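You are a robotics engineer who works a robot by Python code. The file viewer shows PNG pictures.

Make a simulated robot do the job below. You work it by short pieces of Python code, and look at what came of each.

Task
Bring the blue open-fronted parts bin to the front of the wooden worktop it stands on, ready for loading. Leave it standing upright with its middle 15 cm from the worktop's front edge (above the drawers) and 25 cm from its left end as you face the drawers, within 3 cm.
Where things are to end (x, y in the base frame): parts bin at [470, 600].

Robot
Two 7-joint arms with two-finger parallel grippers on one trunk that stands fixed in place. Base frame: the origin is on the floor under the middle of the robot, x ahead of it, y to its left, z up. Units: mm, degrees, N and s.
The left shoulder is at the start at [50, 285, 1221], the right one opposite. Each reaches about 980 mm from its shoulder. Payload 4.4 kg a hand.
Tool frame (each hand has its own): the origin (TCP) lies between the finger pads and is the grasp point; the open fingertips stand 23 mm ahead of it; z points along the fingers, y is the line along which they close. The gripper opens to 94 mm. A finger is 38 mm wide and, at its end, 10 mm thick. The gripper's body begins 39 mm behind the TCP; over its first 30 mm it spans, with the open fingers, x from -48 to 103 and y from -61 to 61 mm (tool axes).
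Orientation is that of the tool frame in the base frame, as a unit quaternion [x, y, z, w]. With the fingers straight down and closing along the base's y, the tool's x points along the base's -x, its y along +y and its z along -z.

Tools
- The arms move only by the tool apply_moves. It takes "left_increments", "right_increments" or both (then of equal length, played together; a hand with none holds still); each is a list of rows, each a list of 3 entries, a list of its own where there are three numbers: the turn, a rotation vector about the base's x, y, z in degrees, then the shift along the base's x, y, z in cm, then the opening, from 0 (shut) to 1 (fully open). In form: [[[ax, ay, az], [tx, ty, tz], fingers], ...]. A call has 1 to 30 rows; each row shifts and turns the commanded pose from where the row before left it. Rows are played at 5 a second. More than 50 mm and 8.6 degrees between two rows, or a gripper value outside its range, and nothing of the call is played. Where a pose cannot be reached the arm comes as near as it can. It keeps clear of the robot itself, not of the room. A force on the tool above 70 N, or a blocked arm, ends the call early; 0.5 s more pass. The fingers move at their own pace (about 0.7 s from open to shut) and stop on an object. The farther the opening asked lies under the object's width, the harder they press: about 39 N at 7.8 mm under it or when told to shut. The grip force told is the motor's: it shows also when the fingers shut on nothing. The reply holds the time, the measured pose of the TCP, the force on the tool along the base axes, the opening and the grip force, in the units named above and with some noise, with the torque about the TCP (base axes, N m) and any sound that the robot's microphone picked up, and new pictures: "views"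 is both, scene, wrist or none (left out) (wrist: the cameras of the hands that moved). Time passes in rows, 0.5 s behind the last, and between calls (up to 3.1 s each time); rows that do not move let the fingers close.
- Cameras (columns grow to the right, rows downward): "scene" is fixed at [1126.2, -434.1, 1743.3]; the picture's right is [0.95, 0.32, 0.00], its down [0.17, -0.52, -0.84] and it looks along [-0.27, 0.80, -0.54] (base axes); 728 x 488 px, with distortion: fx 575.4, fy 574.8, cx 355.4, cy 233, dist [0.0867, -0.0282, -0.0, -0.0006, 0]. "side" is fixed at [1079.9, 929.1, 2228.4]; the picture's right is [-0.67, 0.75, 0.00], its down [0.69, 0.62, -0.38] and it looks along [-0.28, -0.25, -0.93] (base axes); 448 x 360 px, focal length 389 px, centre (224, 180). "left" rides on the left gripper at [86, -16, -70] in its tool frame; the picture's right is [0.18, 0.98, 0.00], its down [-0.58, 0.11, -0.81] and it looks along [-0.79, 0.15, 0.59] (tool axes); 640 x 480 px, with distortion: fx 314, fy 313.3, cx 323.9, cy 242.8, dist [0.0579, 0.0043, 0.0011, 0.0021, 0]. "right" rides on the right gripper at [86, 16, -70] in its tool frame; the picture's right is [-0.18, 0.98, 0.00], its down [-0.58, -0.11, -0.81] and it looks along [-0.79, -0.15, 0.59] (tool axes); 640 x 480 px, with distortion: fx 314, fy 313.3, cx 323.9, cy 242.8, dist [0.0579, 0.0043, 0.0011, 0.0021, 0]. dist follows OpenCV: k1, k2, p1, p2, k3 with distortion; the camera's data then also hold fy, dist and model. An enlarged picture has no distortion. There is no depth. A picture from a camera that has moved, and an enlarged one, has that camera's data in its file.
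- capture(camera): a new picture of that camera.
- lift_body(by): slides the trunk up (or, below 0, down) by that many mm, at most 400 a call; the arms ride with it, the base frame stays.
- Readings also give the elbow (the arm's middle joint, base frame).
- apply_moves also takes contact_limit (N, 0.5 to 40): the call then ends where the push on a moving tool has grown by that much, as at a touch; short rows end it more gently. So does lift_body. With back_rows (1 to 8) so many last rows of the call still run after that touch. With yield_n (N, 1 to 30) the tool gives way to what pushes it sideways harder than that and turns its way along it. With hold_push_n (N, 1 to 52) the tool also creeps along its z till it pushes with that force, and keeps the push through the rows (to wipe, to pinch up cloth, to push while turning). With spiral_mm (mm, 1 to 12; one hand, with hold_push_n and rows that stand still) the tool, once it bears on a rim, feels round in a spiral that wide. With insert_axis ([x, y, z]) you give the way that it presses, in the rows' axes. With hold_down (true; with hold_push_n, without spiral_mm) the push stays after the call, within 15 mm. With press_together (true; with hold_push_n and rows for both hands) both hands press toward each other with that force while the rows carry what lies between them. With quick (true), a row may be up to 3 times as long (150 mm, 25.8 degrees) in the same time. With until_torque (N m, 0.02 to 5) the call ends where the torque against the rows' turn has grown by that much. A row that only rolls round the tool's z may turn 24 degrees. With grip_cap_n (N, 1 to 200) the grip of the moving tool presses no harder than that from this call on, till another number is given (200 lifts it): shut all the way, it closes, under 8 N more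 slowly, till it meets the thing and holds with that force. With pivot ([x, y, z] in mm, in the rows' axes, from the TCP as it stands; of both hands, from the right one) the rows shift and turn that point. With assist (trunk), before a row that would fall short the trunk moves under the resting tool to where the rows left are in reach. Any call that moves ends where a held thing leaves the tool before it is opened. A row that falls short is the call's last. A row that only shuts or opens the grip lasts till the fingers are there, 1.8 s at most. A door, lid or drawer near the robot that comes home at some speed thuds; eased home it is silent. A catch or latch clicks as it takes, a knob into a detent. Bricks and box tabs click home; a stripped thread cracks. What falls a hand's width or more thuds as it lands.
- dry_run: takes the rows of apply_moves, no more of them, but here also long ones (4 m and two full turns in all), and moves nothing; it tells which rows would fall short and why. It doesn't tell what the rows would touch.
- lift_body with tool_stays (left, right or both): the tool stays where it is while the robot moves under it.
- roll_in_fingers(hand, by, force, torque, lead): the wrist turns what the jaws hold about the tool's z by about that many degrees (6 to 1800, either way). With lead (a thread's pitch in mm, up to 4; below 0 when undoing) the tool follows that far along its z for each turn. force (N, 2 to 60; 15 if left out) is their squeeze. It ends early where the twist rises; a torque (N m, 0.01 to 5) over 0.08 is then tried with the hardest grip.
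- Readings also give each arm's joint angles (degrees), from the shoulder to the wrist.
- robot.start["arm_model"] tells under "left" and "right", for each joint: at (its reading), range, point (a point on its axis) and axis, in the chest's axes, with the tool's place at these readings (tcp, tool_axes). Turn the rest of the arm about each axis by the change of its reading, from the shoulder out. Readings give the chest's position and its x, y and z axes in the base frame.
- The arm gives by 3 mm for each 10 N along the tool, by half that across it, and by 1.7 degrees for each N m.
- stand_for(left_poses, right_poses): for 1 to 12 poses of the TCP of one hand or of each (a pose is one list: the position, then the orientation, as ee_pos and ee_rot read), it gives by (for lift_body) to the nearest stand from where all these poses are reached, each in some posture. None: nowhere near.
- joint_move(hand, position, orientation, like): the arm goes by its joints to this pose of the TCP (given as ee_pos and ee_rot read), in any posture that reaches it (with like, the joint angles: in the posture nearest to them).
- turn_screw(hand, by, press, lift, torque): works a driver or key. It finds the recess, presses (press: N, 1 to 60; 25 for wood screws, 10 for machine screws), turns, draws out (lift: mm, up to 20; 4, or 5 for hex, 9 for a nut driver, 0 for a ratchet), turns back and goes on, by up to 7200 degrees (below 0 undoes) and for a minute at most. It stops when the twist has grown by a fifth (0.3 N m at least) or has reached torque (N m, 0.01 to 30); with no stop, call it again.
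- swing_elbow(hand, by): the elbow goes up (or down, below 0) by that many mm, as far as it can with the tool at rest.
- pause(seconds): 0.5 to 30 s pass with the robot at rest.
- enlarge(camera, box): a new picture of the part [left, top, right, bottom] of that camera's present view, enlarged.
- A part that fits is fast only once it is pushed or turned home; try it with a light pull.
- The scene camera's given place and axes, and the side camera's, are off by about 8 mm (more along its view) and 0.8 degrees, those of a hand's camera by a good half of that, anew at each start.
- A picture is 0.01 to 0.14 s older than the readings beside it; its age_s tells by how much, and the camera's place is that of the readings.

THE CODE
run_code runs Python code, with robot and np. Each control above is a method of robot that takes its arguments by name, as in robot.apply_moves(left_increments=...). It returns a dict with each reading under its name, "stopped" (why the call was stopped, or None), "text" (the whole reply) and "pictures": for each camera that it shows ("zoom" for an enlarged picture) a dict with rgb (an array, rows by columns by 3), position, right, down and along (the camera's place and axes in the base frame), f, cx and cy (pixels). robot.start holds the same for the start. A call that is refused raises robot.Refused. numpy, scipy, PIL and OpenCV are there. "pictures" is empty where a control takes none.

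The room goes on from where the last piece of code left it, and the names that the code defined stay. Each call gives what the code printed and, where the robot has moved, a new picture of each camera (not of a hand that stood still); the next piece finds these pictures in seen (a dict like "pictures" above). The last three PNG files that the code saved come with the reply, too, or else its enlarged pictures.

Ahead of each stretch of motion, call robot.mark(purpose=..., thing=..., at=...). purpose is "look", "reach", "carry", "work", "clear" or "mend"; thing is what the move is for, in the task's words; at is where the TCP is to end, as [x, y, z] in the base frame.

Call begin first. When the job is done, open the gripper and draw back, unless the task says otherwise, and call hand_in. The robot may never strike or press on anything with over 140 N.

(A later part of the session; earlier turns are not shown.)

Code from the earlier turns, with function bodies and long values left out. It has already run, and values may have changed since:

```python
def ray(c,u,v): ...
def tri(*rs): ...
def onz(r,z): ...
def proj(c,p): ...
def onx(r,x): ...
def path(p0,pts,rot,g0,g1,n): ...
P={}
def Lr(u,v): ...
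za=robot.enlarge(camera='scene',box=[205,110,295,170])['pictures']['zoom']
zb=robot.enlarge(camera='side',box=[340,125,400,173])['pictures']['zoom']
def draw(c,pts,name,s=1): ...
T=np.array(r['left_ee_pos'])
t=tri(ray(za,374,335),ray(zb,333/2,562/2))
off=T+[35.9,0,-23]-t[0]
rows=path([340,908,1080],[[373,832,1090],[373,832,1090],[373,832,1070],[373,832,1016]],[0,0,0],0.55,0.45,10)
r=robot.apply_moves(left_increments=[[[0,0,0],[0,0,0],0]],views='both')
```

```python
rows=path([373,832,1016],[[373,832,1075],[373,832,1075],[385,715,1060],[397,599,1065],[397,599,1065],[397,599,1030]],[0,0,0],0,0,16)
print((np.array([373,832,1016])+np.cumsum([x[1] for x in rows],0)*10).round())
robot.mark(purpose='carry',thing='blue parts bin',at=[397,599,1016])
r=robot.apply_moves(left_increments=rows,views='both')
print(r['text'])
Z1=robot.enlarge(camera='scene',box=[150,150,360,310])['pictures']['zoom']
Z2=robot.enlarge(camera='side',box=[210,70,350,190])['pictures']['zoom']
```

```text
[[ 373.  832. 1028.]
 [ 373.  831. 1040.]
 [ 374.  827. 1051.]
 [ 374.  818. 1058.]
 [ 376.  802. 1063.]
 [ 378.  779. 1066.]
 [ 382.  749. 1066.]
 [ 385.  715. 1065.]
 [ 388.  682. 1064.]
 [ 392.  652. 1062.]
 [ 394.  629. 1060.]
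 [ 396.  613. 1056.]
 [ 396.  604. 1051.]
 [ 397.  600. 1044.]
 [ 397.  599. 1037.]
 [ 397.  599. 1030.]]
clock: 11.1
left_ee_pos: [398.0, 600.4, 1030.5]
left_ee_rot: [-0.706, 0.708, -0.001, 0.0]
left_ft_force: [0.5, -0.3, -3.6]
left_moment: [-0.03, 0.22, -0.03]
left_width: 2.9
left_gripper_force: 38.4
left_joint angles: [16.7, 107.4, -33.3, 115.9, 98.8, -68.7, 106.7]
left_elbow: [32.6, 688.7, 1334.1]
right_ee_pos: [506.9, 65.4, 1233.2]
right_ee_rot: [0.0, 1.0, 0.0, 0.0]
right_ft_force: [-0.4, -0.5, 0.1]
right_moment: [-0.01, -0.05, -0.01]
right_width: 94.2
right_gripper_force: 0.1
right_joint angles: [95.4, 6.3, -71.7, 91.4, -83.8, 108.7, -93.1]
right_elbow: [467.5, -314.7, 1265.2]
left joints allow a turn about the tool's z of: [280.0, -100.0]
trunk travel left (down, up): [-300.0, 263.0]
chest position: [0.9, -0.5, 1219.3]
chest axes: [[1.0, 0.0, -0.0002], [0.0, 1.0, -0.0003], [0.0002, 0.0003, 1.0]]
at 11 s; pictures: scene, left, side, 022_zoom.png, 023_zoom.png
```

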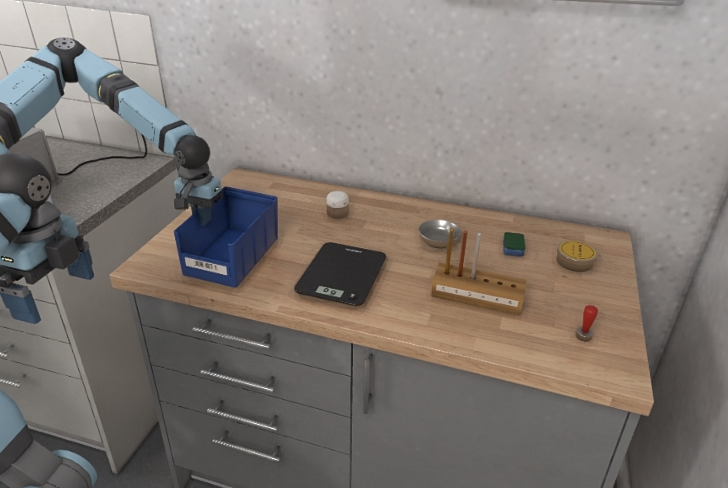

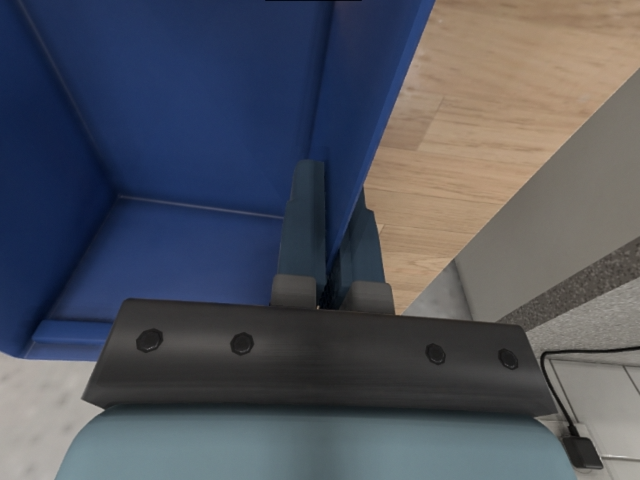

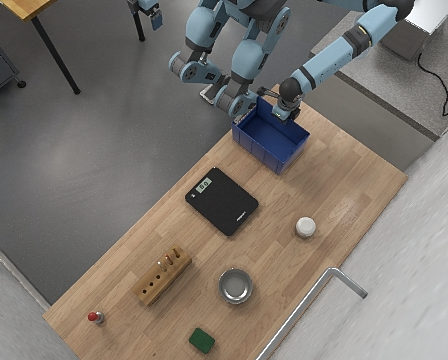

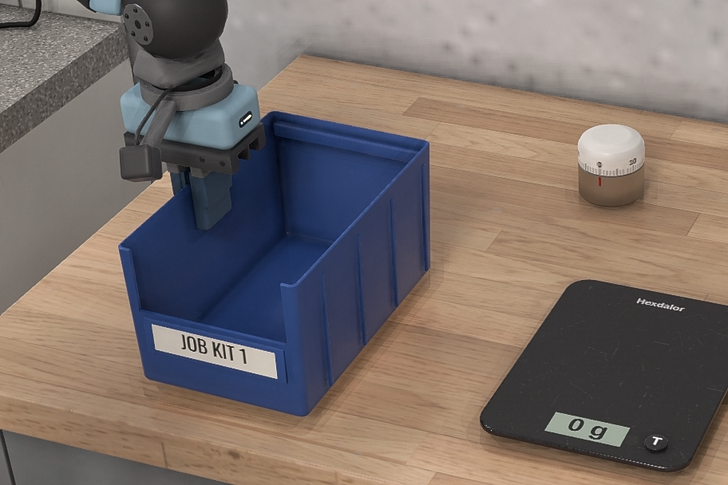

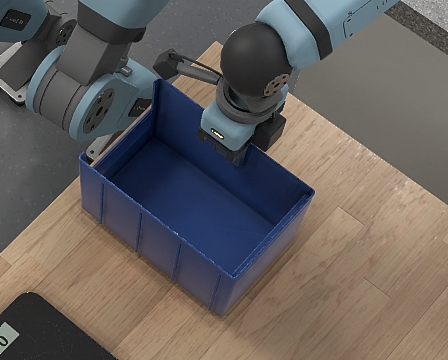

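```python
Q=np.array([tri(ray(Z1,*a),ray(Z2,*b))[0] for a,b in [((119,245),(156,79)),((296,287),(81,157)),((429,141),(233,280)),((271,111),(315,192))]])
rel=Q.mean(0)-[207.9,445.5,896.9];print(Q,rel,Q.mean(0)+off)
assert abs(rel[0]-250)<12 and abs(rel[1]-150)<12
robot.mark(purpose='carry',thing='blue parts bin',at=[397,599,1016])
r=robot.apply_moves(left_increments=[[[0,0,0],[0,0,-d],0] for d in (.4,.4,.3,.2,.15)],contact_limit=8,views='both')
print(r['text'])
```

```text
[[ 392.1  477.3 1040.2]
 [ 534.3  479.6 1033.1]
 [ 535.7  711.  1030.2]
 [ 385.9  713.  1032.6]] [254.1   149.725 137.125] [ 476.5    593.625 1051.225]
clock: 12.6
left_ee_pos: [397.0, 598.3, 1017.4]
left_ee_rot: [-0.706, 0.708, -0.005, 0.007]
left_ft_force: [0.1, -0.6, -0.7]
left_moment: [0.13, -0.2, 0.01]
left_width: 2.9
left_gripper_force: 38.9
left_joint angles: [16.3, 106.9, -34.6, 116.2, 97.1, -66.5, 107.3]
left_elbow: [35.6, 693.2, 1329.3]
right_ee_pos: [506.7, 65.1, 1233.2]
right_ee_rot: [0.0, 1.0, 0.0, 0.0]
right_ft_force: [-0.4, -0.1, 0.0]
right_moment: [0.01, 0.01, -0.02]
right_width: 94.2
right_gripper_force: 0.1
right_joint angles: [95.4, 6.3, -71.7, 91.4, -83.8, 108.7, -93.1]
right_elbow: [467.5, -314.7, 1265.2]
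left joints allow a turn about the tool's z of: [280.0, -100.0]
trunk travel left (down, up): [-300.0, 263.0]
chest position: [0.7, -0.8, 1219.3]
chest axes: [[1.0, 0.0, 0.0], [0.0, 1.0, 0.0], [0.0, 0.0, 1.0]]
at 13 s; pictures: scene, left, side
```

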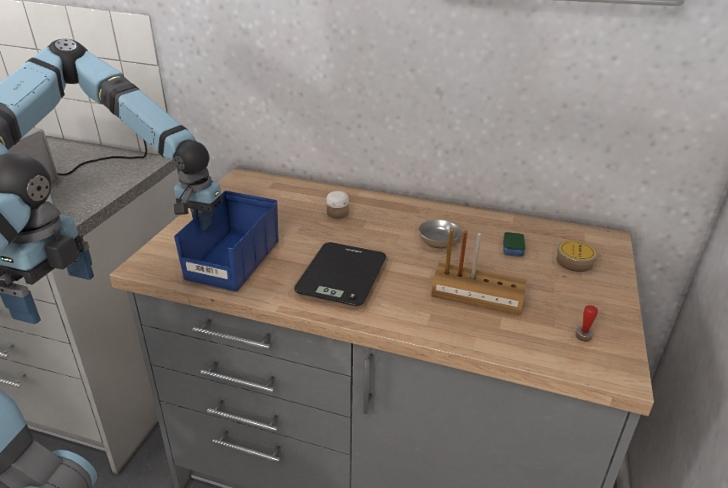

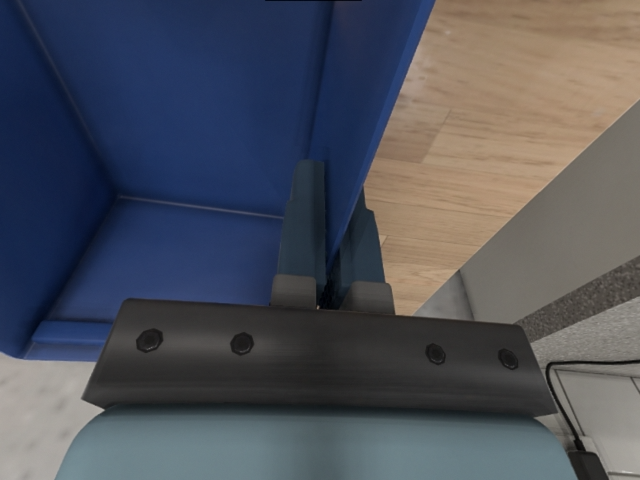

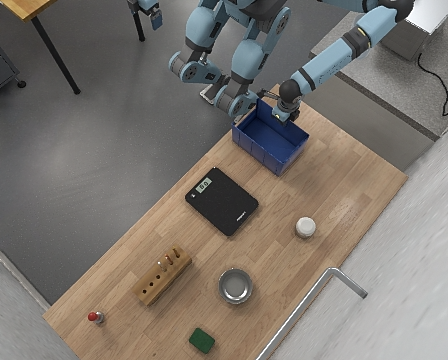

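```python
up=path([397,599,1016],[[397,599,1100],[397,599,1150],[360,560,1200]],[0,0,0],0.5,1.0,8)
rows=[[[0,0,0],[0,0,0],0.3],[[0,0,0],[0,0,0],0.5]]+up
robot.mark(purpose='clear',thing='blue parts bin',at=[360,560,1200])
r=robot.apply_moves(left_increments=rows,views='both')
print(r['text'])
Z1=robot.enlarge(camera='scene',box=[100,150,340,310])['pictures']['zoom']
Z2=robot.enlarge(camera='side',box=[210,70,350,190])['pictures']['zoom']
```

```text
clock: 15.5
left_ee_pos: [359.6, 560.0, 1199.8]
left_ee_rot: [-0.707, 0.708, -0.001, 0.001]
left_ft_force: [0.2, -0.3, 0.4]
left_moment: [0.02, 0.0, -0.01]
left_width: 93.6
left_gripper_force: 0.0
left_joint angles: [27.5, 119.9, -24.3, 121.2, 115.8, -81.8, 106.0]
left_elbow: [-27.5, 654.1, 1409.2]
right_ee_pos: [506.6, 65.1, 1233.3]
right_ee_rot: [0.0, 1.0, 0.0, 0.0]
right_ft_force: [-0.3, 0.4, 0.0]
right_moment: [0.0, 0.04, 0.0]
right_width: 94.2
right_gripper_force: 0.0
right_joint angles: [95.3, 6.4, -71.8, 91.5, -83.9, 108.6, -93.0]
right_elbow: [466.8, -314.5, 1266.8]
left joints allow a turn about the tool's z of: [280.0, -80.0]
trunk travel left (down, up): [-300.0, 263.0]
chest position: [-0.8, 0.1, 1220.5]
chest axes: [[1.0, 0.0, 0.0001], [0.0, 1.0, 0.0001], [-0.0001, -0.0001, 1.0]]
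at 16 s; pictures: scene, left, side, 028_zoom.png, 029_zoom.png
```

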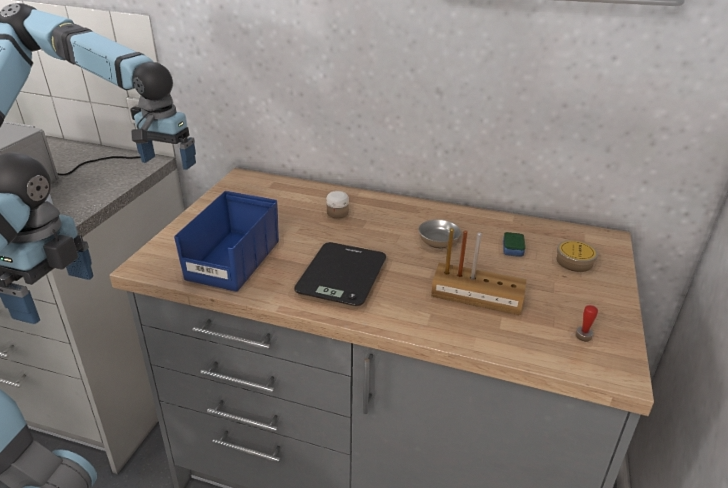

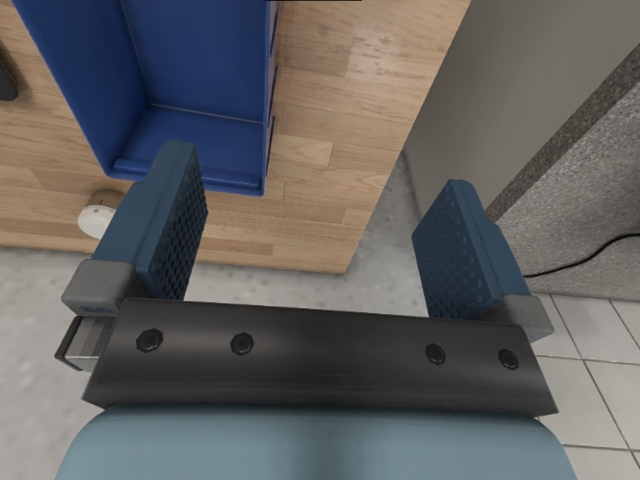

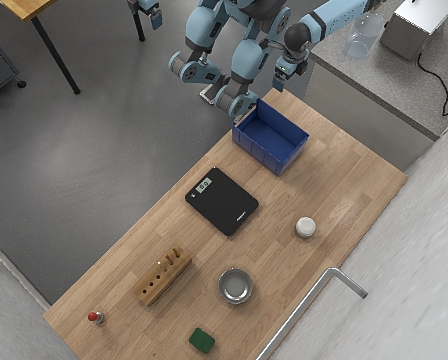

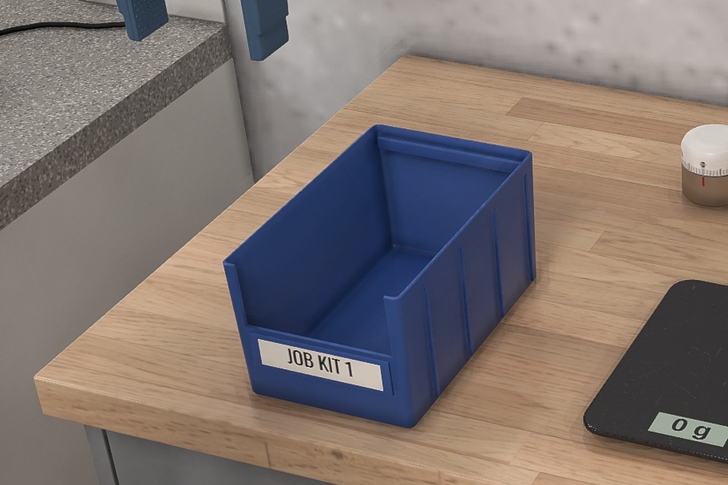

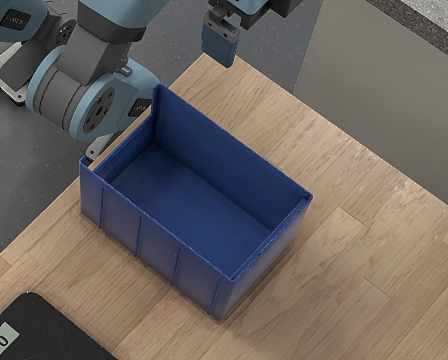

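```python
Q=np.array([tri(ray(Z1,*a),ray(Z2,*b))[0] for a,b in [((223,262),(158,83)),((399,298),(80,160)),((532,152),(233,283)),((376,124),(313,196))]])
print(Q,'from corner',Q.mean(0)-[207.9,445.5,896.9],'base',Q.mean(0)+off)
```

```text
[[ 387.7  477.6 1024.9]
 [ 533.8  478.  1024.2]
 [ 534.   711.4 1019.2]
 [ 385.4  712.4 1020.5]] from corner [252.325 149.35  125.3  ] base [ 474.725  593.25  1039.4  ]
at 16 s; pictures: none, as the robot has not moved
```

Request:
hand_in()

```text
Handed in.
```

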